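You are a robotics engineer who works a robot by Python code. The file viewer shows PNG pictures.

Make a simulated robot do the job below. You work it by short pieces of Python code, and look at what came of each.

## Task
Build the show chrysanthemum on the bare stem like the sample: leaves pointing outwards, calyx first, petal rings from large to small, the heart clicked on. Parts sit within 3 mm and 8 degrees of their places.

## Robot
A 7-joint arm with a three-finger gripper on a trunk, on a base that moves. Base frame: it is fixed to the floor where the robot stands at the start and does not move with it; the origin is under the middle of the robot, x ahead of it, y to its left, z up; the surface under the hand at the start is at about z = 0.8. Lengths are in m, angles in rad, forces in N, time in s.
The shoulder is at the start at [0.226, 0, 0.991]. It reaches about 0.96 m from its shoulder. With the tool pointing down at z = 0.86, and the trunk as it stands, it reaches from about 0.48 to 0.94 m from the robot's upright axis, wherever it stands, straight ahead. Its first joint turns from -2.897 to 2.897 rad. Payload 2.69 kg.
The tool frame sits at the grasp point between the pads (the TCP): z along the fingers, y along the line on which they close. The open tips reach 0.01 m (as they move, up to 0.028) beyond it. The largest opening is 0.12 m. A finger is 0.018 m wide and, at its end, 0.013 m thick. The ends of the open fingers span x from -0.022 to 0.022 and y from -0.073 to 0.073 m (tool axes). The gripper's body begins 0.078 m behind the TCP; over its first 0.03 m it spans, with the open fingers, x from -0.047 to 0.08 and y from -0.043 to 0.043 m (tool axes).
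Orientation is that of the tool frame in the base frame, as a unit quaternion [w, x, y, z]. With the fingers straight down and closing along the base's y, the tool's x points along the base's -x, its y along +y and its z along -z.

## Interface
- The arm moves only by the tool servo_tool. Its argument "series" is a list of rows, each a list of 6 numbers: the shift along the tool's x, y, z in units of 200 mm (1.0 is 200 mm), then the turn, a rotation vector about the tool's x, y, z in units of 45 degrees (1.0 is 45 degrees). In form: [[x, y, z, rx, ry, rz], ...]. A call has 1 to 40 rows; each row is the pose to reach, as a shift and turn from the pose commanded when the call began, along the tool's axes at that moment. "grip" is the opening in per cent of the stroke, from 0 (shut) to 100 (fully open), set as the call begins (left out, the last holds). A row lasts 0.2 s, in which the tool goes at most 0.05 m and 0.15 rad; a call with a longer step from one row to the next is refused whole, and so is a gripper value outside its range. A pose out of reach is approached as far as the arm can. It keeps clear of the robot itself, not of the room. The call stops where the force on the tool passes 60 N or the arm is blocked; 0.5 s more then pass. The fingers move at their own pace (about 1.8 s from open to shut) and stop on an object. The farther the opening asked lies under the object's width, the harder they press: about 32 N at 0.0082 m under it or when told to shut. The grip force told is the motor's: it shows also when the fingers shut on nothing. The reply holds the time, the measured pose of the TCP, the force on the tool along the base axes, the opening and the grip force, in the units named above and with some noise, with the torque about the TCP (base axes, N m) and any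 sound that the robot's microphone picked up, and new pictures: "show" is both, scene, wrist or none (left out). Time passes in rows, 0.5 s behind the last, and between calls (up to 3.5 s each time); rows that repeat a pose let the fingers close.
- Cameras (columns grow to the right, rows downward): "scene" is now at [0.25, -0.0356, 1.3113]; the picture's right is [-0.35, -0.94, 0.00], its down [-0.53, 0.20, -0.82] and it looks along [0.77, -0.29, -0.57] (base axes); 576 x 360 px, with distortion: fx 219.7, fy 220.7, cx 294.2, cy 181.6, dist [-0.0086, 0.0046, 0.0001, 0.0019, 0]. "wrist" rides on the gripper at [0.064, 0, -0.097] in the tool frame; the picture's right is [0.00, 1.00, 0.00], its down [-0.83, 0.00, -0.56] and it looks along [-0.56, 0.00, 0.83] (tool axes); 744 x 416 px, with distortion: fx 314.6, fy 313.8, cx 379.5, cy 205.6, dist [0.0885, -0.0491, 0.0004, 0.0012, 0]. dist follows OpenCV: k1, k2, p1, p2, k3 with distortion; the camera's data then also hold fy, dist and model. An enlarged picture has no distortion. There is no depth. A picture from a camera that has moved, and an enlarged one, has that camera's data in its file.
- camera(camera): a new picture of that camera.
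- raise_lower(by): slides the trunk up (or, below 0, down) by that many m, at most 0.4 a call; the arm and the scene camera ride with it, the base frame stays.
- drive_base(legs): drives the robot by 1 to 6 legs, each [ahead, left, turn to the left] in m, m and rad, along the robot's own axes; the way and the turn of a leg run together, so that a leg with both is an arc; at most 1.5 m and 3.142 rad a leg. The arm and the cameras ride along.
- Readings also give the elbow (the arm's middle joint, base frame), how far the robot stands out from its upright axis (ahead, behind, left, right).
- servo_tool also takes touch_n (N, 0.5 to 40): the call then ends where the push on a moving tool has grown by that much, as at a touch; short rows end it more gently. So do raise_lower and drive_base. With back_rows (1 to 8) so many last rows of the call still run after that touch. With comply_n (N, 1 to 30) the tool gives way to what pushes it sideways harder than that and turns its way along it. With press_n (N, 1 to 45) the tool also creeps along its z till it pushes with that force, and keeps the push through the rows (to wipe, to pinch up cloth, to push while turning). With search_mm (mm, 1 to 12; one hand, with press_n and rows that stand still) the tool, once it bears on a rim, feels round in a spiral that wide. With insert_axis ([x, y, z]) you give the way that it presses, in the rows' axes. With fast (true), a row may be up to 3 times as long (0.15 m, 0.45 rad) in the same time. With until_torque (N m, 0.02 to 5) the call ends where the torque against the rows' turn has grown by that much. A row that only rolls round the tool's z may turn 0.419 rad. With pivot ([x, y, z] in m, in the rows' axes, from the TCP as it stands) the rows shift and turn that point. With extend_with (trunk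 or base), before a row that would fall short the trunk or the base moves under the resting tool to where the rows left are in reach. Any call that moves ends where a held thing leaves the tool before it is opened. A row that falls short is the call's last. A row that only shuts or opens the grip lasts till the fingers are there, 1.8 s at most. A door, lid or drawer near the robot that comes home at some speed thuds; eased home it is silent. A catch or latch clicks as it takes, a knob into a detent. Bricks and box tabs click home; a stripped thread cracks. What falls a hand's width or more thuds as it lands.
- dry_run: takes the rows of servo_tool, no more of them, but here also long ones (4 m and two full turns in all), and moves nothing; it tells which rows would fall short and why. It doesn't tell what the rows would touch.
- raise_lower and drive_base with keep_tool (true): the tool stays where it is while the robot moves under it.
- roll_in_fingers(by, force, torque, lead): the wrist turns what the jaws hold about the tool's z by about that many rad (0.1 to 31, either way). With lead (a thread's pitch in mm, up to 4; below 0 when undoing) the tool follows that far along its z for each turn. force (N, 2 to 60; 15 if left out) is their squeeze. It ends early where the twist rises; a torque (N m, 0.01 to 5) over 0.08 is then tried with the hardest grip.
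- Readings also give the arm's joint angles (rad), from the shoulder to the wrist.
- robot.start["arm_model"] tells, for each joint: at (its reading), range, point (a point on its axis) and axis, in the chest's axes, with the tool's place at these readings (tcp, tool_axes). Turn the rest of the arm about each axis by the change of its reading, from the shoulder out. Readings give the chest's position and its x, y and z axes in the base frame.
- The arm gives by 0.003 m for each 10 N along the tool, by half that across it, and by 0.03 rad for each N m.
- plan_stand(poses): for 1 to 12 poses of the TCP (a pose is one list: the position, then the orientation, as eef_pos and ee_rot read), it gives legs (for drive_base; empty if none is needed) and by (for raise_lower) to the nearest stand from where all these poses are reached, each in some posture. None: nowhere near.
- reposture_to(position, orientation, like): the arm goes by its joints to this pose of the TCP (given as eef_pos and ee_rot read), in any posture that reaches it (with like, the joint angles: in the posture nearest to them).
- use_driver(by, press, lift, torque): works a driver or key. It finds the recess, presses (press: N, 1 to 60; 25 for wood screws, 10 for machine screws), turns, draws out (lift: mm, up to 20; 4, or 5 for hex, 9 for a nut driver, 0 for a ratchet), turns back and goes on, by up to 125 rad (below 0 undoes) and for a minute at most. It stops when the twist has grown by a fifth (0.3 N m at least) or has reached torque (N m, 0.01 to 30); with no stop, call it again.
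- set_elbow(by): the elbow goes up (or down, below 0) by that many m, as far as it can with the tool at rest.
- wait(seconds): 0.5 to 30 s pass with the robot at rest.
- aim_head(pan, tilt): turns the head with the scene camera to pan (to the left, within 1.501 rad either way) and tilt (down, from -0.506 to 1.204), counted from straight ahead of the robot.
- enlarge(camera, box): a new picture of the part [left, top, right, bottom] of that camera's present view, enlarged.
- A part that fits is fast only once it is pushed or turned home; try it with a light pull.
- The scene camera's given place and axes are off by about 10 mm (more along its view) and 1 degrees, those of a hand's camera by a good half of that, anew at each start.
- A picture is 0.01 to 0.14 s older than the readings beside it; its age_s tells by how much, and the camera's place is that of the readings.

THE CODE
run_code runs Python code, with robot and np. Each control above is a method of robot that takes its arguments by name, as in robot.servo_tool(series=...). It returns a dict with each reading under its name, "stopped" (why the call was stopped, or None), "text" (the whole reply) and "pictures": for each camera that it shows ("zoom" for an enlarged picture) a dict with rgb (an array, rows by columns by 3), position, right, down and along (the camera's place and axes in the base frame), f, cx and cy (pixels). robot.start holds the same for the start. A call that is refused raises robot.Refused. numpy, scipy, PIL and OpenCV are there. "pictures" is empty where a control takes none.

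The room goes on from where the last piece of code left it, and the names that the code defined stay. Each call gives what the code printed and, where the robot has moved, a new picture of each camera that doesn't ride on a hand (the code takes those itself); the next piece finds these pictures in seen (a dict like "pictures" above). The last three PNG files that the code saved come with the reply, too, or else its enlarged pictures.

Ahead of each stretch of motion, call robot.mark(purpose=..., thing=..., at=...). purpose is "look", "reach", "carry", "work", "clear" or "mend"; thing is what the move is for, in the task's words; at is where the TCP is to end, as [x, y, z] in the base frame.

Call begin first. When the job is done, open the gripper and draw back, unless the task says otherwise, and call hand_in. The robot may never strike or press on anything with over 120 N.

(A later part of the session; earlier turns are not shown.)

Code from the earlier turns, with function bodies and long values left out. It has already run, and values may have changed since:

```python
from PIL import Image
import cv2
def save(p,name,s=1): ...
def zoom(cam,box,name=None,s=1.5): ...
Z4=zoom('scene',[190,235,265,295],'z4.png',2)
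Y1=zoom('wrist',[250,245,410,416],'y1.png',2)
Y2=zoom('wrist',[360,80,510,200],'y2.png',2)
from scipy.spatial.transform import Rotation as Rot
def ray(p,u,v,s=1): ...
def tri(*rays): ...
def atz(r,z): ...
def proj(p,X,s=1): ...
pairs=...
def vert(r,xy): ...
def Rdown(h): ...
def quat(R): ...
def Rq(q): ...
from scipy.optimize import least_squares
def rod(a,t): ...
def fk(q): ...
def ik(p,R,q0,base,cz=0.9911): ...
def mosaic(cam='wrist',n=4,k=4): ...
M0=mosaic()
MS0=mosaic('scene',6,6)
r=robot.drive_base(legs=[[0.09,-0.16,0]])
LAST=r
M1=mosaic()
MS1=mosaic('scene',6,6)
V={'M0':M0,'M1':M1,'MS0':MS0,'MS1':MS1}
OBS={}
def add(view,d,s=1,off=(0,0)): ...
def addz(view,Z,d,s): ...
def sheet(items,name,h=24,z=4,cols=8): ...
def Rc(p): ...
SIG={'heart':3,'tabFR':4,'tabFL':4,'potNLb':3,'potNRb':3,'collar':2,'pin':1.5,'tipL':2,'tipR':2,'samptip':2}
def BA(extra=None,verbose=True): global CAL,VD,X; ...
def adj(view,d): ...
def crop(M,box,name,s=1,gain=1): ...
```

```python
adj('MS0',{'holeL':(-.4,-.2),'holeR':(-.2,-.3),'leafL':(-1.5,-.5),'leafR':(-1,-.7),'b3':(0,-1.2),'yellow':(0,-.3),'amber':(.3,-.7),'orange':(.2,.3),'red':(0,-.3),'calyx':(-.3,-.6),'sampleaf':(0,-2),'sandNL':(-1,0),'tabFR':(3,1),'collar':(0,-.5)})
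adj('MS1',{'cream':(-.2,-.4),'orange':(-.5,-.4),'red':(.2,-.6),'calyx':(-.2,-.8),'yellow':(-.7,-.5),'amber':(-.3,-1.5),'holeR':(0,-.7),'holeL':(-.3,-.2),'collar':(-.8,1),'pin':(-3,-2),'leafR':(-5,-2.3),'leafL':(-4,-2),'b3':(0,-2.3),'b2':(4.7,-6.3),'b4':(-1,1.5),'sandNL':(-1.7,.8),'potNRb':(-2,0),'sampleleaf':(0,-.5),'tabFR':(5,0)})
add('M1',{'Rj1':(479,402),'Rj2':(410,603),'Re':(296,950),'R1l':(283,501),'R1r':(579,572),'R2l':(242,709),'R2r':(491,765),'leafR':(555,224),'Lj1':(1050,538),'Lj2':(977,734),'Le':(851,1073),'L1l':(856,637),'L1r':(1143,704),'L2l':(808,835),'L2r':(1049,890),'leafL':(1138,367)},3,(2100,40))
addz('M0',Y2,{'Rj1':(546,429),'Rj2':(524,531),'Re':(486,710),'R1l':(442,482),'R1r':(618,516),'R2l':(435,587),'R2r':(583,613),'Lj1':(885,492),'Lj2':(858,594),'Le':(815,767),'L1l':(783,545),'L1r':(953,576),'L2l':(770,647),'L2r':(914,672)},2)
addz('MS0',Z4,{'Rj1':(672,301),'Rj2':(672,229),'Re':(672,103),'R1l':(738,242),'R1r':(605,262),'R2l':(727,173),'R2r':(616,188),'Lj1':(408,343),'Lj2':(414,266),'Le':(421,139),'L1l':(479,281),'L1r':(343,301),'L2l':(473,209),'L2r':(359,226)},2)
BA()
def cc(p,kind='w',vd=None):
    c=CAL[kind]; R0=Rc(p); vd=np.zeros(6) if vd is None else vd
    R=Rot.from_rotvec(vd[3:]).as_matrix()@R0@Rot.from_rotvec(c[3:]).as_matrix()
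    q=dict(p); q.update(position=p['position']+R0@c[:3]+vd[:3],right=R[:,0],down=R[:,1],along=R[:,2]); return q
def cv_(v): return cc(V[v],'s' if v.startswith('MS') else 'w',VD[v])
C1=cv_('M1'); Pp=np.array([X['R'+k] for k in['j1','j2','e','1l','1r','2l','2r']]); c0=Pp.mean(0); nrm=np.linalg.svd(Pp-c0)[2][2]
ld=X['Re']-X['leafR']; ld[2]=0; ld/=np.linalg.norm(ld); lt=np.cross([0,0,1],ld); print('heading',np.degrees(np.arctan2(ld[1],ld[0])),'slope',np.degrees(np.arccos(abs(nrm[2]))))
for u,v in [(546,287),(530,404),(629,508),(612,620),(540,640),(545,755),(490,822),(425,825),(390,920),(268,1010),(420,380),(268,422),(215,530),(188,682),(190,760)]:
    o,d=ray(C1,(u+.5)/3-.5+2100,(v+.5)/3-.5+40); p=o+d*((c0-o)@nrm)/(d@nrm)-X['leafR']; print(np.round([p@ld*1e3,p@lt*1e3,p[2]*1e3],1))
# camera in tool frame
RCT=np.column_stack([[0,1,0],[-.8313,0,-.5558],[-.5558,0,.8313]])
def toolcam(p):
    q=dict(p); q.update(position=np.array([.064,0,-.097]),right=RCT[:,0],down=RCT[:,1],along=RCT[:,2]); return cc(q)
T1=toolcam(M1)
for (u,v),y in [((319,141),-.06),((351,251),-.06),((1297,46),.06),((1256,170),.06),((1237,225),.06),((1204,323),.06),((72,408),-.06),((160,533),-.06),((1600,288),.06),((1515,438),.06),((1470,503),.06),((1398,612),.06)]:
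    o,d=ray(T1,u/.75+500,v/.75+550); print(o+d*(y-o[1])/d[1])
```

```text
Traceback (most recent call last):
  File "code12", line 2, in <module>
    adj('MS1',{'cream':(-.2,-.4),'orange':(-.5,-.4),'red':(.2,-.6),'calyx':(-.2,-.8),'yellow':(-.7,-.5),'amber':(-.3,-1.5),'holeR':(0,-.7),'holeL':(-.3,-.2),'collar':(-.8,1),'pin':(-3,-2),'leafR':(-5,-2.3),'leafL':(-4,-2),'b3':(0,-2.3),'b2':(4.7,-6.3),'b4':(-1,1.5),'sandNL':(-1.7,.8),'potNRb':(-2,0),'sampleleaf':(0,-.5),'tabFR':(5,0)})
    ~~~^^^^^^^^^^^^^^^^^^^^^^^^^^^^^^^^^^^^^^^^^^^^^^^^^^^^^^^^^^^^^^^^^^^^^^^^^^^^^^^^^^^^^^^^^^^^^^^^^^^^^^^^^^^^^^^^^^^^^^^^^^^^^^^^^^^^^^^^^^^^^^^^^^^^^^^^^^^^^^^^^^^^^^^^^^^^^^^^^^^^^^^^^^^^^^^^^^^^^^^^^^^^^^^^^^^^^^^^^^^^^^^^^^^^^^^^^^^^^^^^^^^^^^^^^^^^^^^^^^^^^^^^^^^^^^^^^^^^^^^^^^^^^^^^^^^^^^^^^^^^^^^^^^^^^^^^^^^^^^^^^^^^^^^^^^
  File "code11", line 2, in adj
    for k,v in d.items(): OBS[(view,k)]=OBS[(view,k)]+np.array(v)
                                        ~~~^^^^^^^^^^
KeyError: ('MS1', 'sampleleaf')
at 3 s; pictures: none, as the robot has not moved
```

```python
adj('MS1',{'tabFR':(5,0)})
add('M1',{'Rj1':(479,402),'Rj2':(410,603),'Re':(296,950),'R1l':(283,501),'R1r':(579,572),'R2l':(242,709),'R2r':(491,765),'leafR':(555,224),'Lj1':(1050,538),'Lj2':(977,734),'Le':(851,1073),'L1l':(856,637),'L1r':(1143,704),'L2l':(808,835),'L2r':(1049,890),'leafL':(1138,367)},3,(2100,40))
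addz('M0',Y2,{'Rj1':(546,429),'Rj2':(524,531),'Re':(486,710),'R1l':(442,482),'R1r':(618,516),'R2l':(435,587),'R2r':(583,613),'Lj1':(885,492),'Lj2':(858,594),'Le':(815,767),'L1l':(783,545),'L1r':(953,576),'L2l':(770,647),'L2r':(914,672)},2)
addz('MS0',Z4,{'Rj1':(672,301),'Rj2':(672,229),'Re':(672,103),'R1l':(738,242),'R1r':(605,262),'R2l':(727,173),'R2r':(616,188),'Lj1':(408,343),'Lj2':(414,266),'Le':(421,139),'L1l':(479,281),'L1r':(343,301),'L2l':(473,209),'L2r':(359,226)},2)
BA()
def cc(p,kind='w',vd=None):
    c=CAL[kind]; R0=Rc(p); vd=np.zeros(6) if vd is None else vd
    R=Rot.from_rotvec(vd[3:]).as_matrix()@R0@Rot.from_rotvec(c[3:]).as_matrix()
    q=dict(p); q.update(position=p['position']+R0@c[:3]+vd[:3],right=R[:,0],down=R[:,1],along=R[:,2]); return q
def cv_(v): return cc(V[v],'s' if v.startswith('MS') else 'w',VD[v])
C1=cv_('M1'); Pp=np.array([X['R'+k] for k in['j1','j2','e','1l','1r','2l','2r']]); c0=Pp.mean(0); nrm=np.linalg.svd(Pp-c0)[2][2]
ld=X['Re']-X['leafR']; ld[2]=0; ld/=np.linalg.norm(ld); lt=np.cross([0,0,1],ld); print('heading',np.degrees(np.arctan2(ld[1],ld[0])),'slope',np.degrees(np.arccos(abs(nrm[2]))))
for u,v in [(546,287),(530,404),(629,508),(612,620),(540,640),(545,755),(490,822),(425,825),(390,920),(268,1010),(420,380),(268,422),(215,530),(188,682),(190,760)]:
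    o,d=ray(C1,(u+.5)/3-.5+2100,(v+.5)/3-.5+40); p=o+d*((c0-o)@nrm)/(d@nrm)-X['leafR']; print(np.round([p@ld*1e3,p@lt*1e3,p[2]*1e3],1))
RCT=np.column_stack([[0,1,0],[-.8313,0,-.5558],[-.5558,0,.8313]])
def toolcam(p):
    q=dict(p); q.update(position=np.array([.064,0,-.097]),right=RCT[:,0],down=RCT[:,1],along=RCT[:,2]); return cc(q)
T1=toolcam(M1)
for (u,v),y in [((319,141),-.06),((351,251),-.06),((1297,46),.06),((1256,170),.06),((1237,225),.06),((1204,323),.06),((72,408),-.06),((160,533),-.06),((1600,288),.06),((1515,438),.06),((1470,503),.06),((1398,612),.06)]:
    o,d=ray(T1,u/.75+500,v/.75+550); print(o+d*(y-o[1])/d[1])
```

```text
cal {'w': array([-0.0006, -0.0021,  0.0005,  0.0027,  0.0036,  0.0022]), 's': array([-0.0046, -0.0082,  0.0024,  0.0089, -0.005 ,  0.0109])} {'w': array([0.0037, 0.0039, 0.0053, 0.004 , 0.0036, 0.0045]), 's': array([0.0041, 0.0043, 0.0055, 0.004 , 0.0049, 0.0038])}
M0 [-0.0004  0.0001  0.0002  0.     -0.0006  0.0006]
M1 [ 0.0003 -0.0001 -0.0004  0.0002  0.0008 -0.0006]
MS0 [ 0.0002 -0.0001 -0.0001  0.0002  0.0001 -0.0004]
MS1 [-0.0001  0.0001  0.0002 -0.     -0.0003  0.0003]
L1l [0.654  0.025  0.8447] [4.9 4.  5.6]
L1r [0.6593 0.0522 0.8448] [4.9 4.1 5.7]
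L2l [0.6693 0.0238 0.8496] [4.9 4.  5.6]
L2r [0.6739 0.0472 0.8494] [4.9 4.1 5.6]
Le [0.6885 0.0323 0.8543] [4.9 4.1 5.6]
Lj1 [0.6465 0.0406 0.8417] [4.9 4.1 5.7]
Lj2 [0.6614 0.0373 0.8467] [4.9 4.1 5.6]
R1l [ 0.6436 -0.0282  0.845 ] [4.8 3.9 5.6]
R1r [ 0.649  -0.0009  0.8448] [4.8 4.  5.6]
R2l [ 0.6592 -0.029   0.8492] [4.8 3.9 5.6]
R2r [ 0.6637 -0.0058  0.8493] [4.9 4.  5.6]
Re [ 0.6781 -0.0208  0.8544] [4.9 4.  5.6]
Rj1 [ 0.6362 -0.0125  0.842 ] [4.8 3.9 5.6]
Rj2 [ 0.6512 -0.0154  0.846 ] [4.8 4.  5.6]
amber [ 0.5921 -0.124   0.8091] [4.7 3.8 5.8]
b1 [0.6123 0.0751 0.8195] [4.9 4.1 5.7]
b1bot [0.6124 0.0755 0.799 ] [4.9 4.1 5.9]
b2 [ 0.5912 -0.0324  0.8194] [4.8 3.9 5.7]
b2bot [ 0.5916 -0.0324  0.7985] [4.8 3.9 5.9]
b3 [ 0.6404 -0.0418  0.8194] [4.8 3.9 5.7]
b4 [0.661  0.0659 0.8195] [5.  4.1 5.7]
calyx [ 0.885  -0.4175  0.8098] [6.9 5.3 6.8]
collar [ 0.9008 -0.1241  0.9232] [5.7 4.3 5.6]
cream [ 0.6545 -0.5462  0.8091] [5.4 5.2 5.8]
heart [0.8483 0.0264 0.8186] [5.9 4.5 6.3]
holeL [ 0.9071 -0.0948  0.8434] [5.6 4.3 5.8]
holeR [ 0.8947 -0.1535  0.8434] [5.6 4.3 5.8]
leafL [0.6334 0.0427 0.8416] [4.8 4.  5.7]
leafR [ 0.6231 -0.0102  0.8416] [4.8 3.9 5.6]
orange [ 0.7969 -0.5285  0.8091] [5.7 5.2 5.8]
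pin [ 0.9035 -0.1235  0.9964] [8.5 4.5 6.8]
potNLb [ 0.867  -0.0518  0.799 ] [5.8 4.4 5.9]
potNRb [ 0.8409 -0.1769  0.799 ] [5.7 4.3 5.9]
red [ 0.7391 -0.2957  0.8091] [5.2 4.2 5.8]
sampleaf [ 0.561  -0.3412  0.8652] [4.9 4.1 5.5]
samptip [ 0.5781 -0.2838  0.8812] [4.8 4.1 5.6]
sandFL [ 0.9538 -0.0773  0.8434] [5.9 4.5 5.8]
sandFR [ 0.9299 -0.1882  0.8435] [5.8 4.4 5.8]
sandNL [ 0.8715 -0.0599  0.8435] [5.5 4.3 5.8]
sandNR [ 0.8475 -0.1708  0.8436] [5.3 4.2 5.8]
tabFL [1.069  0.138  0.7989] [8.1 5.6 6. ]
tabFR [ 0.9095 -0.6917  0.799 ] [7. 7. 6.]
tipL [0.6932 0.0313 0.8541] [5.  4.1 5.6]
tipR [ 0.6832 -0.0216  0.8541] [4.9 4.  5.6]
yellow [ 0.7639 -0.0591  0.8091] [5.2 4.1 5.8]
rms 0.22862580466450605 []
heading -10.876379448381043 slope 16.117143877943068
[ 4.3  2.9 -2.3]
[12.6  4.8  0. ]
[18.3 16.4  1.6]
[26.5 18.3  4. ]
[29.1 12.6  4.8]
[37.4 16.4  7.2]
[43.2 13.6  8.9]
[44.5  7.9  9.3]
[52.2  7.6 11.5]
[61.  -0.7 14. ]
[12.7 -5.3  0.1]
[ 18.1 -17.2   1.7]
[ 26.6 -18.8   4.2]
[ 37.9 -17.1   7.4]
[ 43.6 -14.8   9.1]
[ 0.0025 -0.06    0.0153]
[-0.0157 -0.06    0.015 ]
[0.0214 0.06   0.0032]
[0.0051 0.06   0.0031]
[-0.0031  0.06    0.0031]
[-0.0195  0.06    0.0031]
[ 0.0059 -0.06   -0.0371]
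[-0.013  -0.06   -0.0354]
[ 0.0228  0.06   -0.0421]
[ 0.0079  0.06   -0.0427]
[-0.0004  0.06   -0.0424]
[-0.0166  0.06   -0.0421]
at 3 s; pictures: none, as the robot has not moved
```

```python
from scipy.ndimage import uniform_filter1d
FING=[((319,141),(.0085,-.06)),((351,251),(-.0085,-.06)),((1297,46),(.0215,.06)),((1256,170),(.0045,.06)),((1237,225),(-.0045,.06)),((1204,323),(-.0215,.06))]
def fing_extra(cal,vd,P):
    c=cal['w']; o=np.array([.064,0,-.097])+RCT@c[:3]; R=RCT@Rot.from_rotvec(c[3:]).as_matrix(); res=[]
    for (u,v),(x,y) in FING:
        a=R.T@(np.array([x,y*1.004,.0095])-o); res+=[(M1['f']*a[0]/a[2]+M1['cx']-(u/.75+500))/8,(M1['f']*a[1]/a[2]+M1['cy']-(v/.75+550))/8]
    return res
BA(fing_extra,False); print(CAL, np.round(fing_extra(CAL,VD,X),1)); print({k:X[k] for k in['leafR','leafL','holeL','holeR','collar','b1bot']})
CMD={'p':np.array([0.6633,-0.2015,1.1043]),'h':180.0}
LOG=[]
def plan(way,v=0.04,w=0.14,blend=0.04,acc=3):
    # way: list of (x,y,z,heading); smooth path with eased ends
    P=np.array([list(CMD['p'])+[CMD['h']]]+[list(a) for a in way],float)
    L=np.maximum(np.linalg.norm(np.diff(P[:,:3],axis=0),axis=1),1e-6); s=np.r_[0,np.cumsum(L)]
    n=600; ss=np.linspace(0,s[-1],n); D=np.column_stack([np.interp(ss,s,P[:,i]) for i in range(4)])
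    if len(way)>1 and blend>0:
        k=min(int(blend/s[-1]*n)//2,n//2-1); E=np.vstack([2*D[0]-D[k:0:-1],D,2*D[-1]-D[-2:-k-2:-1]]); D=uniform_filter1d(E,2*k+1,axis=0)[k:k+n]
    dt=np.maximum(np.linalg.norm(np.diff(D[:,:3],axis=0),axis=1)/v,np.abs(np.radians(np.diff(D[:,3])))/w); T=np.r_[0,np.cumsum(dt)]
    N=1
    while True:
        i=np.arange(N); sp=np.minimum(1,np.minimum(i+1,N-i)/(acc+0.0))
        if sp.sum()>=T[-1]: break
        N+=1
    tt=np.cumsum(sp)/sp.sum()*T[-1]
    return np.column_stack([np.interp(tt,T,D[:,i]) for i in range(4)])
def torows(path):
    R=Rdown(CMD['h'])
    return [[float(a) for a in list(R.T@(p[:3]-CMD['p'])/0.2)+[0,0,-(p[3]-CMD['h'])/45]] for p in np.array(path,float)]
def head(r): R=Rq(r['ee_rot']); return np.degrees(np.arctan2(R[1,0],R[0,0]))
def brief(r):
    print('t',r['time_s'],'pos',r['eef_pos'],'h %.1f'%head(r),'z',Rq(r['ee_rot'])[:2,2].round(3),'F',r['contact_force'],'M',r['moment'],'gap',r['finger_gap'],'gf',r['gripper_force'],'stop',r['stopped'])
    known=('time_s','eef_pos','ee_rot','contact_force','moment','finger_gap','gripper_force','robot x','stands','chest','head pan','trunk')
    print('   ',' | '.join(l for l in r['text'].split('\n') if not l.startswith(known)),' cmd',CMD['p'],CMD['h'])
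def run(path,**kw):
    global LAST
    path=np.array(path,float); r=robot.servo_tool(series=torows(path),**kw); LAST=r
    if r['stopped'] is None and 'press_n' not in kw and 'comply_n' not in kw: CMD['p']=path[-1,:3].copy(); CMD['h']=float(path[-1,3])
    else: CMD['p']=np.array(r['eef_pos'],float); CMD['h']+=(head(r)-CMD['h']+180)%360-180; print('!! commanded pose re-read')
    LOG.append((CMD['p'].copy(),CMD['h'],r['eef_pos'],r['ee_rot'])); brief(r); return r
def mark(purpose,thing,at): robot.mark(purpose=purpose,thing=thing,at=[float(a) for a in at[:3]])
g=X['leafR']+0.0325*ld
path=plan([(g[0],g[1],0.93,349.1)]); print(len(path))
d=robot.dry_run(series=torows(path)); print(d['text'])
```

```text
{'w': array([-0.004 , -0.0046, -0.0007,  0.0033,  0.0034,  0.0018]), 's': array([-0.0007, -0.0073,  0.0016,  0.0086, -0.0048,  0.0104])} [-0.1  0.3 -0.1 -0.  -0.   0.1  0.  -0.3 -0.   0.   0.1 -0.3]
{'leafR': array([ 0.6202, -0.0137,  0.8413]), 'leafL': array([0.6305, 0.0392, 0.8413]), 'holeL': array([ 0.9041, -0.0982,  0.843 ]), 'holeR': array([ 0.8917, -0.1569,  0.843 ]), 'collar': array([ 0.8979, -0.1275,  0.9227]), 'b1bot': array([0.6094, 0.072 , 0.7987])}
24
every row is in reach
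at 3 s; pictures: scene
```

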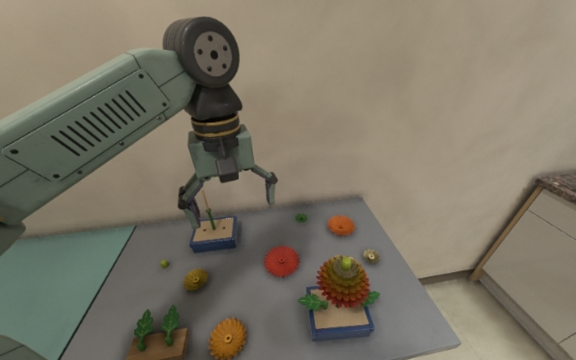

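```python
mark('reach','leaf',[g[0],g[1],0.864])
r=run(plan([(g[0],g[1],0.91,349.1)]),grip=35)
M2=mosaic();save(M2,'m2.png',0.5);V['M2']=M2; M2['cmd']=(CMD['p'].copy(),CMD['h'])
print({k:v for k,v in M2.items() if k!='rgb'}, CMD['p']+Rdown(CMD['h'])@[.064,0,-.097])
zs_=zoom('scene',[80,240,240,360],'zs.png',2)
```

```text
t 8.3 pos [0.6521, -0.0195, 0.9117] h -11.0 z [-0.002 -0.002] F [0.8, -0.3, 0.7] M [0.0, -0.02, 0.01] gap 0.0415 gf 0.1 stop None
    joint angles: [-1.574, 1.883, 1.379, 2.227, 1.206, 1.527, -0.483] | elbow: [0.3457, 0.1808, 1.1505] | joints allow a turn about the tool's z of: [3.491, -0.524]  cmd [ 0.6521 -0.0198  0.91  ] 349.1
{'f': 1258.4, 'cx': 1519.5, 'cy': 823.9, 'position': array([ 0.715 , -0.0308,  1.0068]), 'right': array([-0.1861, -0.9826,  0.0034]), 'down': array([-0.8148,  0.1562,  0.5582]), 'along': array([-0.549 ,  0.1011, -0.8296]), 'cmd': (array([ 0.6521, -0.0198,  0.91  ]), 349.1)} [ 0.715  -0.0319  1.007 ]
at 8 s; pictures: scene, m2.png, zs.png
```

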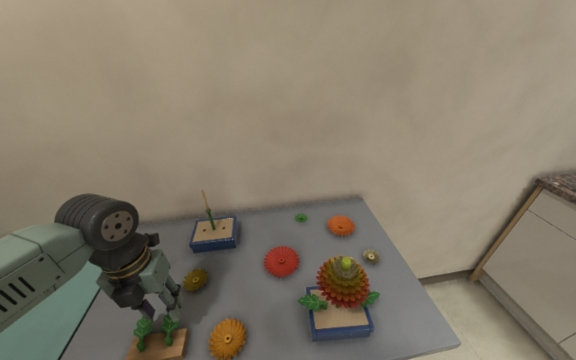

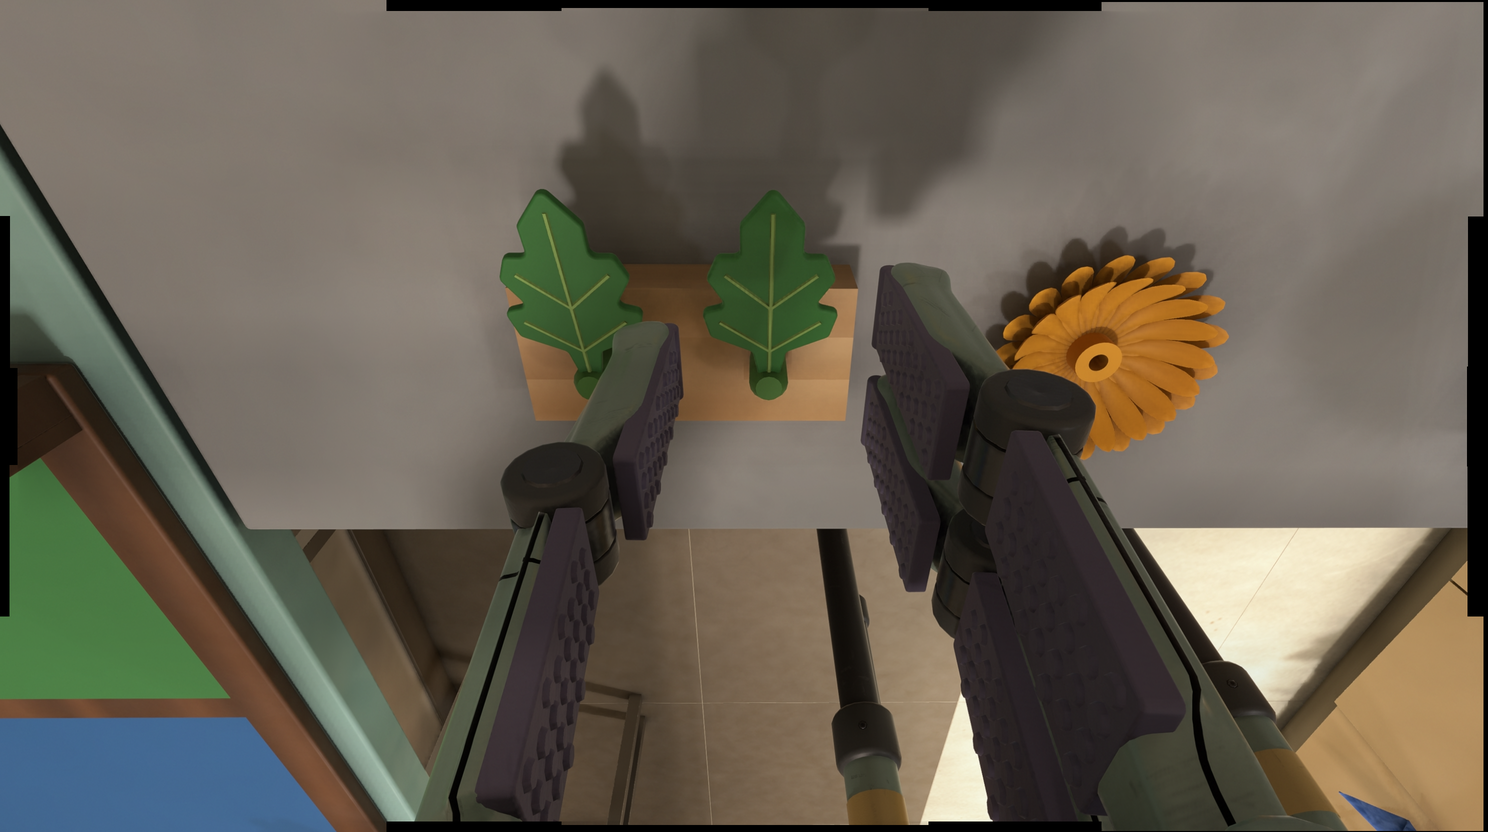

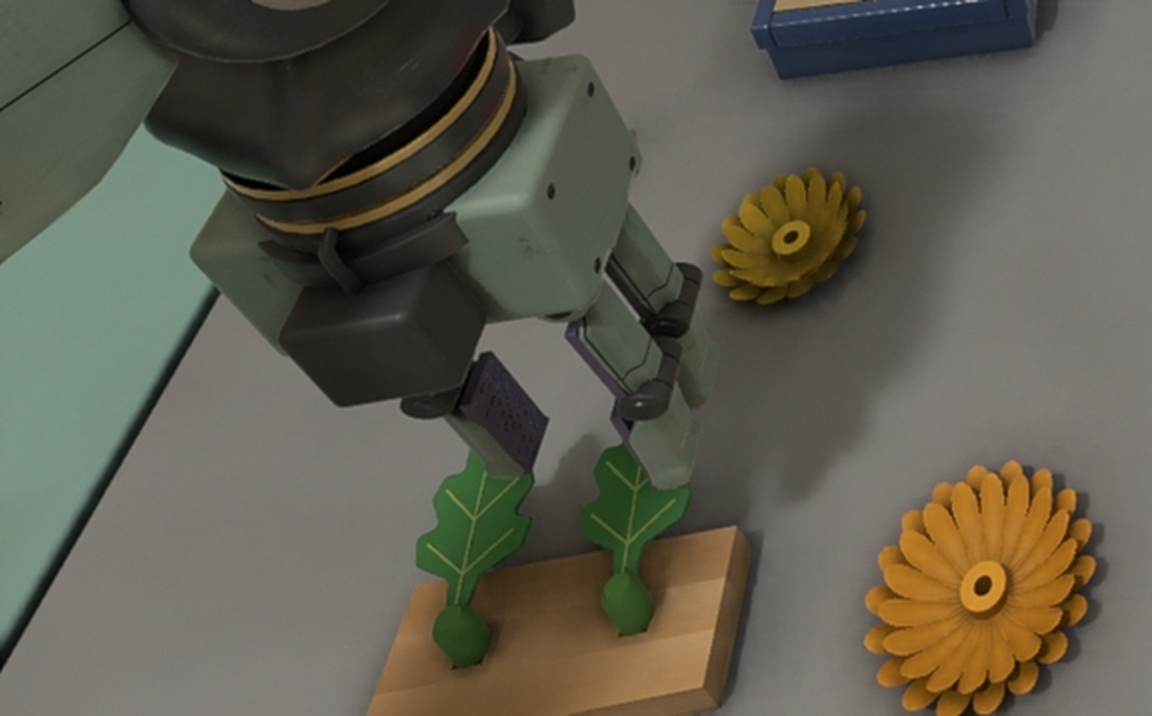

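```python
crop(M2,(980,350,1880,900),'c1.png',1.8,1.4)
zc=cc(zs_,'s'); im=cv2.resize(zs_['rgb'],None,fx=2,fy=2,interpolation=cv2.INTER_CUBIC); R=Rdown(CMD['h'])
for t in [(-.047,.043,-.078),(-.047,-.043,-.078),(-.047,.043,-.108),(-.047,0,-.108),(-.064,0,-.097),(-.08,0,-.108),(.064,0,-.097),(.08,0,-.108),(-.022,.021,.028),(0,-.021,.028)]:
    u=proj(zc,CMD['p']+R@t,2).astype(int); cv2.drawMarker(im,tuple(int(a) for a in u),(255,0,255),0,12,1); cv2.putText(im,str(t),(int(u[0])+4,int(u[1])-4),0,.4,(255,255,0),1)
Image.fromarray(im).save('zs.png')
for h in (438,258):
    print(h,robot.dry_run(series=torows(plan([(0.66,-0.02,0.94,349.1),(0.9,-0.07 if h>400 else -0.19,0.93,h)])))['text'])
zz=zoom('scene',[90,200,220,320],'zs2.png',2)
```

```text
438 every row is in reach
258 every row is in reach
at 8 s; pictures: scene, c1.png, zs.png, zs2.png
```

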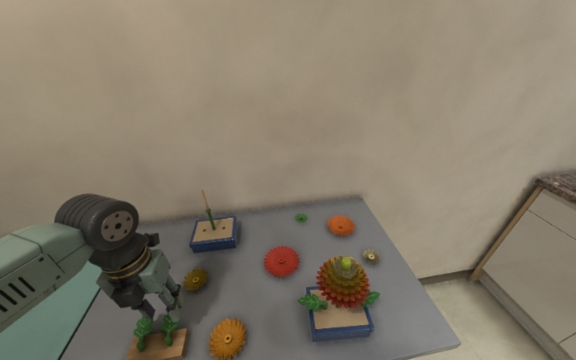

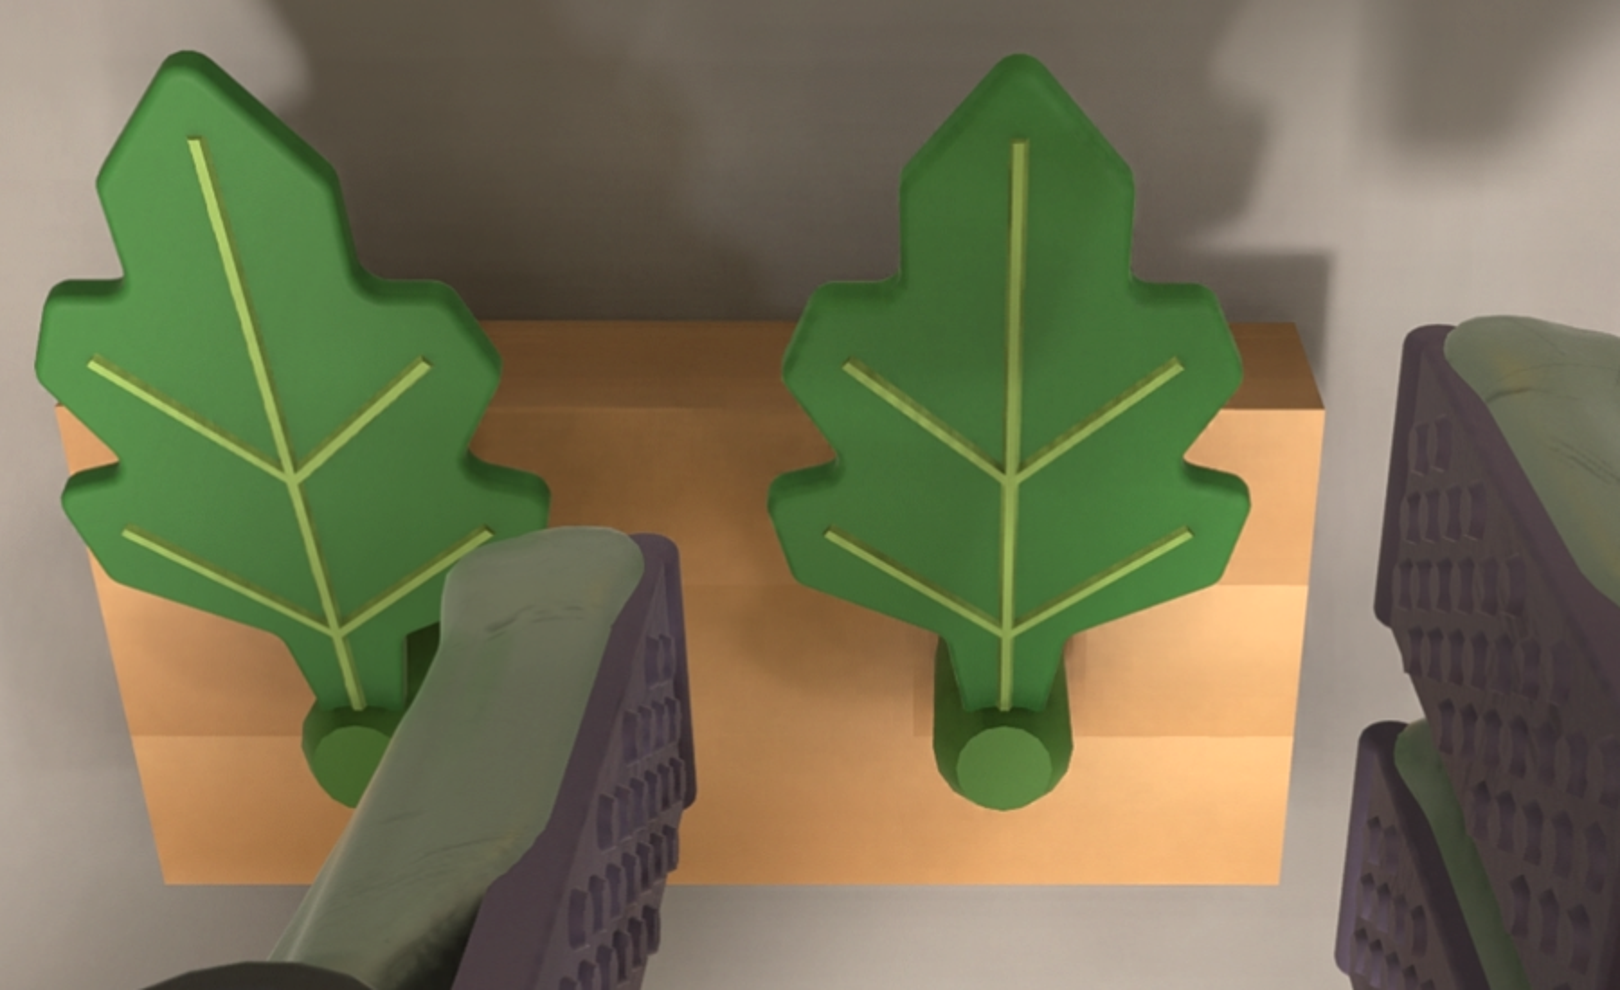

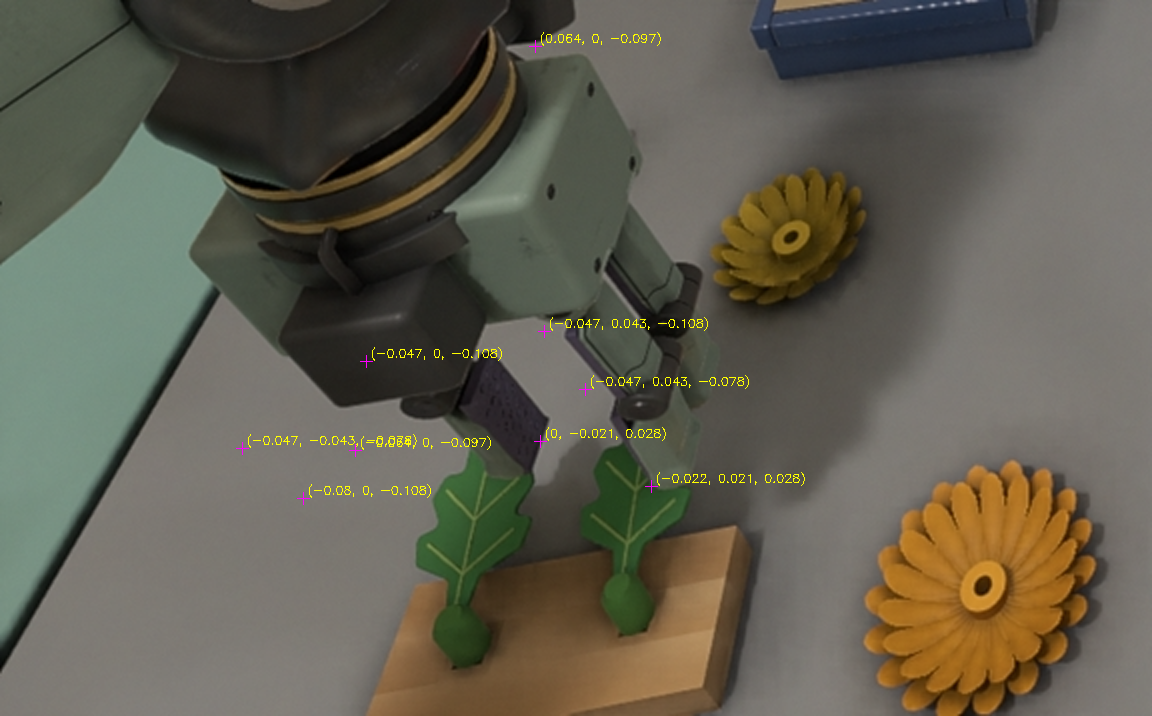

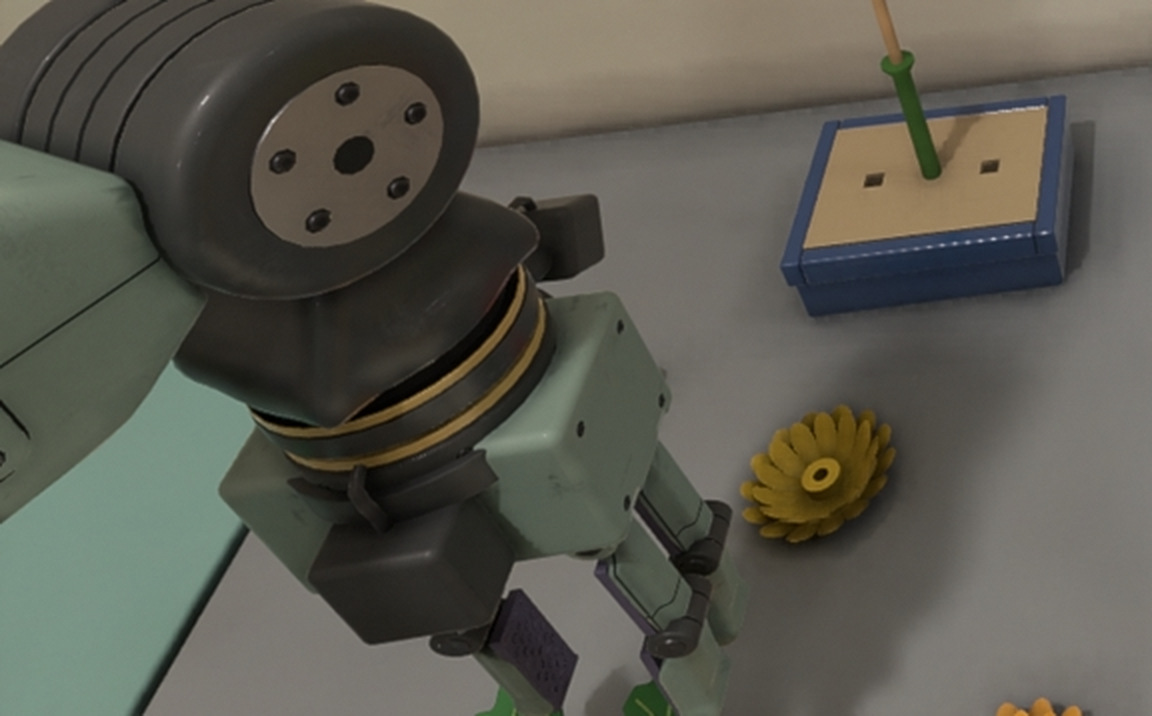

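```python
for h in (375,390,410,438,470):
    print(h,robot.dry_run(series=torows(plan([(0.6521,-0.0198,0.911,h)])))['text'])
add('M2',{'Rj1':(1007,633),'Rj2':(1011,483),'Re':(1020,143),'R1l':(1190,534),'R1r':(828,533),'R2l':(1180,366),'R2r':(847,365),'leafR':(1004,768),'Lj1':(337,632),'Lj2':(292,481),'Le':(194,140),'L1l':(490,533),'L1r':(126,531),'L2l':(428,363),'L2r':(92,362),'b1':(165,884),'b2':(1279,885),'b3':(1325,410),'b4':(56,406)},1.8,(980,350))
add('M2',{'amber':(1098,362.5)},.5)
BA(fing_extra); print(np.round(fing_extra(CAL,VD,X),1))
T2=toolcam(M2)
for (u,v),y in [((678,543),-.02075),((695,800),-.02075),((1404,335),.02075),((1374,615),.02075),((1360,732),.02075),((1335,965),.02075)]:
    o,d=ray(T2,u/1.8+980,v/1.8+350); print(o+d*(y-o[1])/d[1], o+d*(.0275-o[2])/d[2])
```

```text
375 every row is in reach
390 every row is in reach
410 every row is in reach
438 every row is in reach
470 every row is in reach
cal {'w': array([-0.004 , -0.0046, -0.0005,  0.0033,  0.0038,  0.0019]), 's': array([-0.001 , -0.0075,  0.002 ,  0.0087, -0.0047,  0.0111])} {'w': array([0.0005, 0.0004, 0.0006, 0.0023, 0.0027, 0.0034]), 's': array([0.002 , 0.0018, 0.0021, 0.0028, 0.0039, 0.0029])}
M0 [-0.0001  0.0001  0.0006  0.0002 -0.0009 -0.    ]
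M1 [ 0.0004  0.0001 -0.0001  0.0004  0.0005 -0.0012]
MS0 [ 0.0003 -0.0002  0.      0.0002  0.0001 -0.0004]
MS1 [-0.0002  0.0002  0.0001 -0.     -0.0003  0.0003]
M2 [-0.0003 -0.0002 -0.0007 -0.0001 -0.0003  0.0012]
L1l [0.6512 0.0213 0.8454] [0.9 0.9 1.6]
L1r [0.6566 0.0486 0.8453] [1.  1.  1.6]
L2l [0.6667 0.0203 0.8498] [0.9 0.9 1.6]
L2r [0.6712 0.0438 0.8497] [1.  1.  1.6]
Le [0.6859 0.0289 0.8546] [1.  1.  1.6]
Lj1 [0.6438 0.037  0.8422] [0.9 1.  1.6]
Lj2 [0.6588 0.0339 0.8471] [0.9 1.  1.6]
R1l [ 0.6409 -0.0315  0.8453] [0.8 0.8 1.6]
R1r [ 0.6463 -0.0043  0.8453] [0.9 0.9 1.6]
R2l [ 0.6565 -0.0324  0.8498] [0.8 0.8 1.6]
R2r [ 0.661  -0.0091  0.8497] [0.9 0.9 1.6]
Re [ 0.6756 -0.0241  0.8544] [0.9 0.8 1.5]
Rj1 [ 0.6336 -0.0159  0.8424] [0.8 0.8 1.6]
Rj2 [ 0.6484 -0.0188  0.8467] [0.8 0.8 1.6]
amber [ 0.5895 -0.1272  0.8096] [0.9 0.8 1.7]
b1 [0.6098 0.0718 0.8198] [1.  1.1 1.7]
b1bot [0.6098 0.072  0.7995] [1.1 1.2 2. ]
b2 [ 0.5887 -0.0357  0.8196] [0.8 0.8 1.7]
b2bot [ 0.589  -0.0357  0.7989] [1.  0.9 2.1]
b3 [ 0.6378 -0.0452  0.8197] [0.8 0.8 1.7]
b4 [0.6586 0.0624 0.8195] [1.  1.1 1.7]
calyx [ 0.8817 -0.4203  0.8103] [4.2 2.8 3.8]
collar [ 0.8978 -0.1274  0.9234] [2.3 1.4 1.9]
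cream [ 0.6517 -0.5487  0.8095] [2.1 2.5 1.8]
heart [0.8453 0.0229 0.8189] [2.6 1.7 3. ]
holeL [ 0.904  -0.0982  0.8437] [1.8 1.4 1.8]
holeR [ 0.8916 -0.1568  0.8437] [1.7 1.4 1.8]
leafL [0.6308 0.0393 0.8419] [0.9 1.  1.6]
leafR [ 0.6206 -0.0135  0.8417] [0.8 0.8 1.6]
orange [ 0.7938 -0.531   0.8095] [2.3 2.5 1.8]
pin [ 0.9007 -0.1268  0.9964] [6.6 2.  4.4]
potNLb [ 0.864  -0.0552  0.7995] [2.1 1.4 2.2]
potNRb [ 0.8379 -0.1801  0.7995] [2.  1.4 2.2]
red [ 0.7362 -0.2987  0.8095] [1.4 1.4 1.8]
sampleaf [ 0.5584 -0.3441  0.8656] [1.4 1.6 1.6]
samptip [ 0.5755 -0.2867  0.8815] [1.3 1.5 1.8]
sandFL [ 0.9507 -0.0807  0.8437] [2.  1.5 1.8]
sandFR [ 0.9268 -0.1914  0.8438] [2.  1.5 1.8]
sandNL [ 0.8685 -0.0633  0.8438] [1.6 1.3 1.8]
sandNR [ 0.8445 -0.174   0.8439] [1.6 1.2 1.8]
tabFL [1.0656 0.1342 0.7993] [4.3 2.9 2.3]
tabFR [ 0.9061 -0.6939  0.7994] [3.8 4.2 2.3]
tipL [0.6905 0.0279 0.8545] [1.1 1.1 1.7]
tipR [ 0.6805 -0.0249  0.8545] [1.  0.9 1.7]
yellow [ 0.761  -0.0624  0.8095] [1.2 1.  1.8]
rms 0.2746145306306323 []
[-0.3  0.3 -0.2 -0.1  0.   0.1  0.  -0.4 -0.  -0.   0.1 -0.3]
[ 0.0093 -0.0207  0.0269] [ 0.009  -0.0208  0.0275]
[-0.0078 -0.0207  0.0255] [-0.0091 -0.021   0.0275]
[0.0222 0.0208 0.0264] [0.0218 0.021  0.0275]
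[0.0048 0.0208 0.0261] [0.0041 0.021  0.0275]
[-0.0035  0.0208  0.0264] [-0.0041  0.021   0.0275]
[-0.0213  0.0208  0.0262] [-0.0222  0.021   0.0275]
at 8 s; pictures: scene
```

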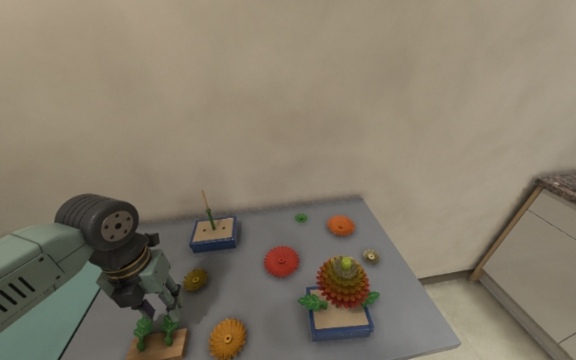

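```python
def toolpose(cam):  # from a corrected wrist camera
    T=toolcam(M1); R=Rc(cam)@Rc(T).T; return cam['position']-R@T['position'],R
tp,tR=toolpose(cv_('M2')); print(tp,tR,tR.T@(X['leafR']-tp))
ld=X['Re']-X['leafR']; ld[2]=0; ld/=np.linalg.norm(ld)
g=X['leafR']+0.0325*ld; g[2]=0.864; tgt=CMD['p']+g-tp; print(tgt)
mark('reach','leaf',tgt)
r=run(plan([(*tgt,349.0)],v=0.015))
p=robot.camera(camera='wrist')['pictures']['wrist']; save(p,'a.png',2)
r=run([(*tgt,349.0)],grip=26)
G1=zoom('wrist',[280,100,500,270],'b.png',2)
```

```text
[ 0.6515 -0.0195  0.9093] [[ 0.9828 -0.1849 -0.0033]
 [-0.1849 -0.9828 -0.0029]
 [-0.0027  0.0035 -1.    ]] [-0.0312 -0.0004  0.0676]
[ 0.6532 -0.02    0.8647]
t 9.9 pos [0.6528, -0.0217, 0.8662] h -11.1 z [-0.002 -0.002] F [0.0, 0.5, 0.1] M [0.01, -0.03, 0.0] gap 0.0415 gf 0.1 stop None
    joint angles: [-1.557, 1.84, 1.487, 2.26, 1.307, 1.464, -0.506] | elbow: [0.3579, 0.1875, 1.1319] | joints allow a turn about the tool's z of: [3.491, -1.047]  cmd [ 0.6532 -0.02    0.8647] 349.0
t 10.7 pos [0.6529, -0.0218, 0.8661] h -11.1 z [-0.002 -0.002] F [0.0, -0.1, -0.7] M [0.03, -0.03, 0.0] gap 0.0368 gf 18.3 stop None
    mean force: [-0.08, 0.16, 0.03] | joint angles: [-1.555, 1.84, 1.487, 2.258, 1.307, 1.464, -0.506] | elbow: [0.3579, 0.1875, 1.1319] | joints allow a turn about the tool's z of: [3.491, -1.047]  cmd [ 0.6532 -0.02    0.8647] 349.0
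at 11 s; pictures: scene, a.png, b.png
```

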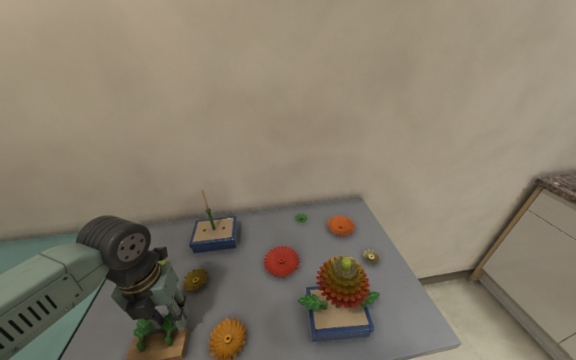

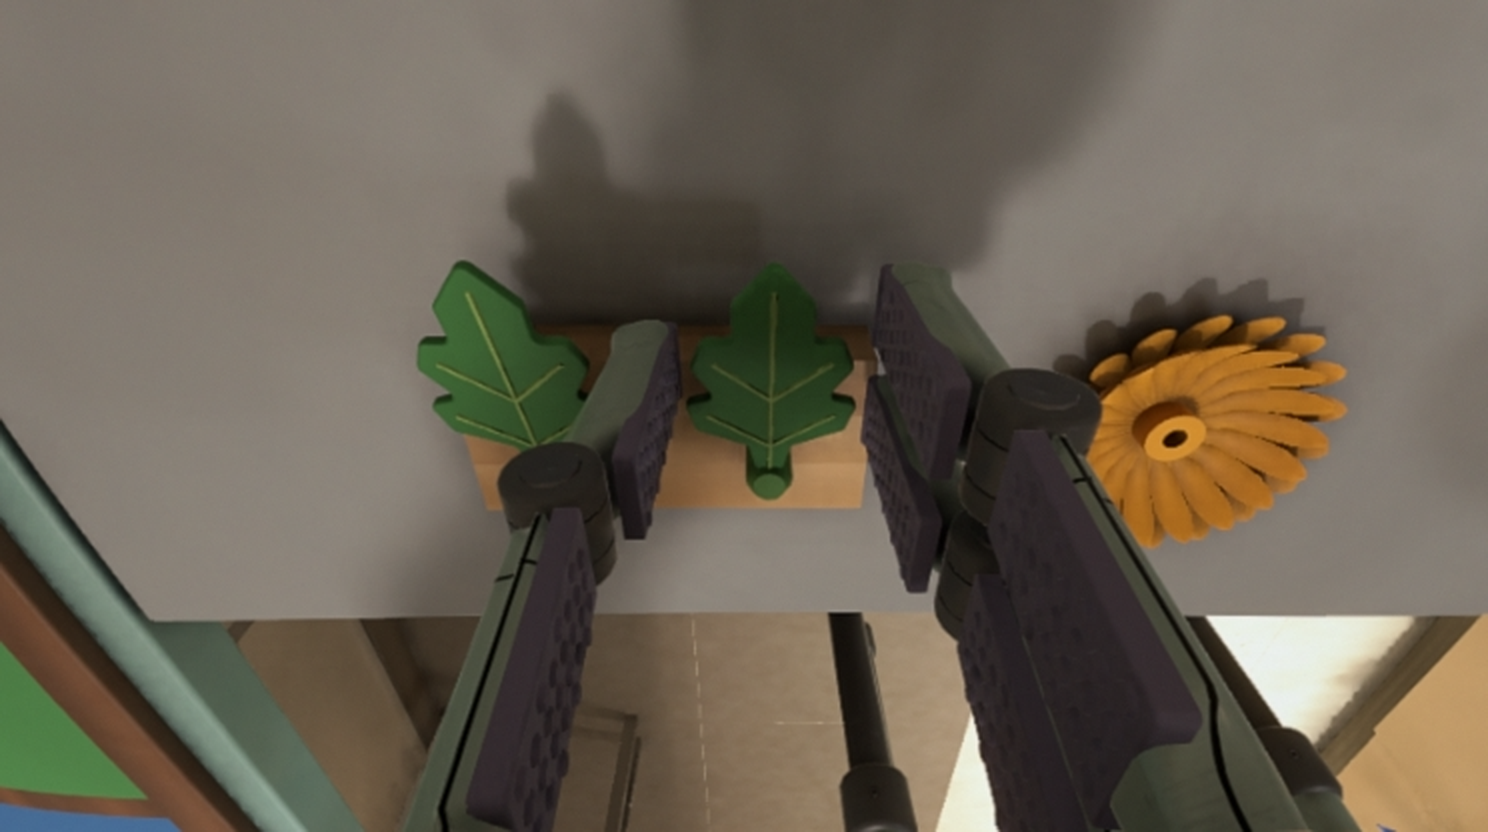

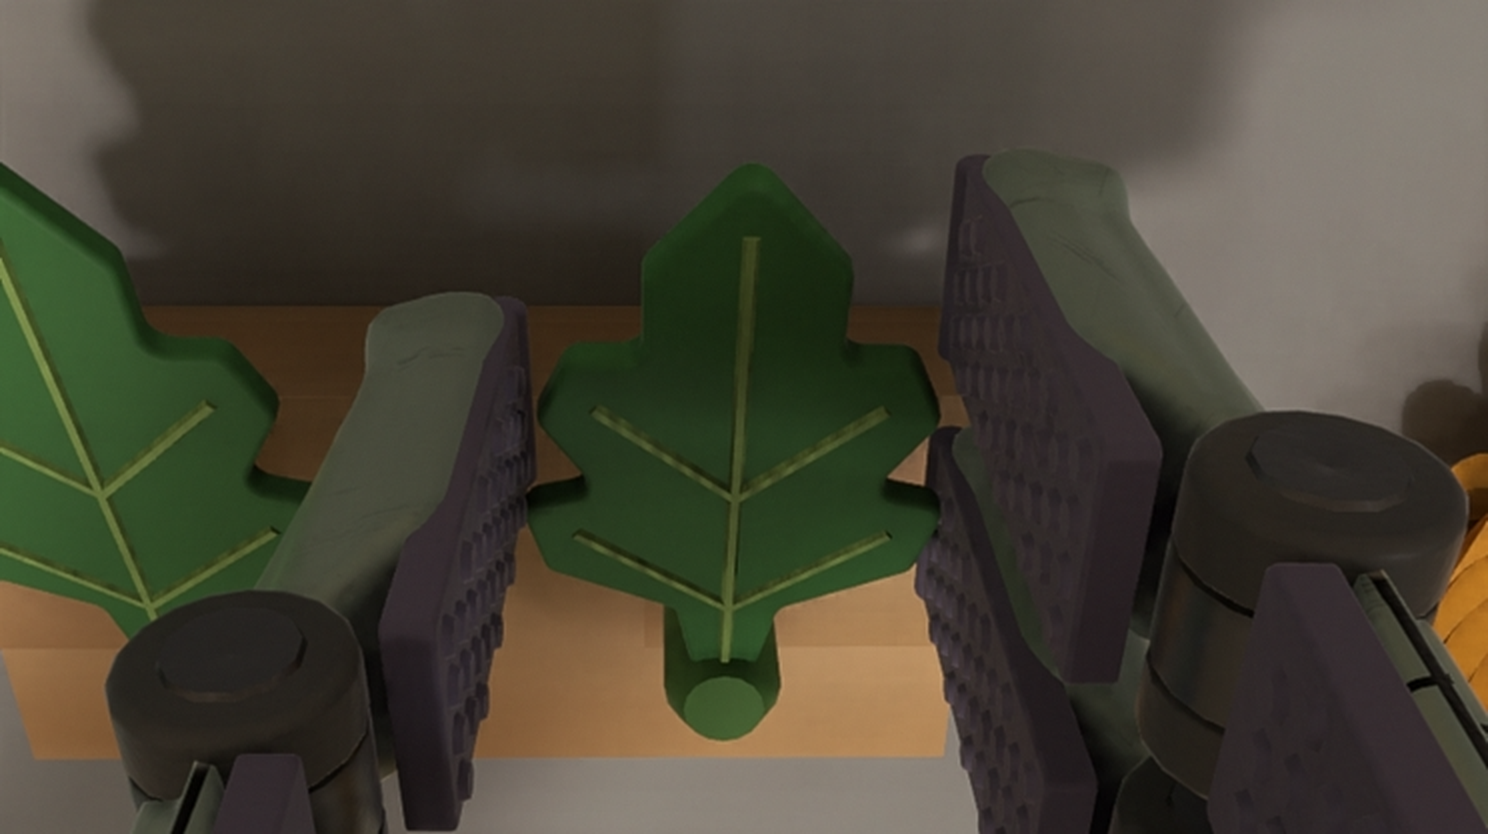

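```python
HL=np.degrees(np.arctan2(*(X['holeL']-X['holeR'])[[1,0]])); print(HL, np.degrees(np.arctan2(*(X['sandNL']-X['sandNR'])[[1,0]])), np.degrees(np.arctan2(*(X['sandFL']-X['sandFR'])[[1,0]])))
HL=77.9; dl=Rdown(HL)[:,0]
PL=X['holeL']+0.0325*dl; PL[2]=0.8885
mark('carry','leaf',PL)
p0=CMD['p'].copy()
r=run(plan([(p0[0],p0[1],p0[2]+0.04,349.0)],v=0.015))
G2=zoom('wrist',[280,100,500,270],'b.png',2)
zz=zoom('scene',[120,280,220,360],'zs2.png',2)
way=[(0.70,-0.022,0.945,365),(0.85,-0.045,0.95,425),(PL[0],PL[1],0.925,360+HL)]
print(robot.dry_run(series=torows(plan(way)))['text'])
```

```text
78.03735746326008 77.81269549006014 77.80546551698306
t 12.0 pos [0.652, -0.0205, 0.9048] h -11.1 z [-0.    -0.002] F [1.4, 0.6, 0.0] M [-0.01, 0.02, 0.02] gap 0.0368 gf 17.8 stop None
    joint angles: [-1.571, 1.88, 1.391, 2.232, 1.216, 1.517, -0.485] | elbow: [0.3536, 0.1798, 1.1495] | joints allow a turn about the tool's z of: [3.491, -0.524]  cmd [ 0.6532 -0.02    0.9047] 349.0
every row is in reach
at 12 s; pictures: scene, b.png, zs2.png
```

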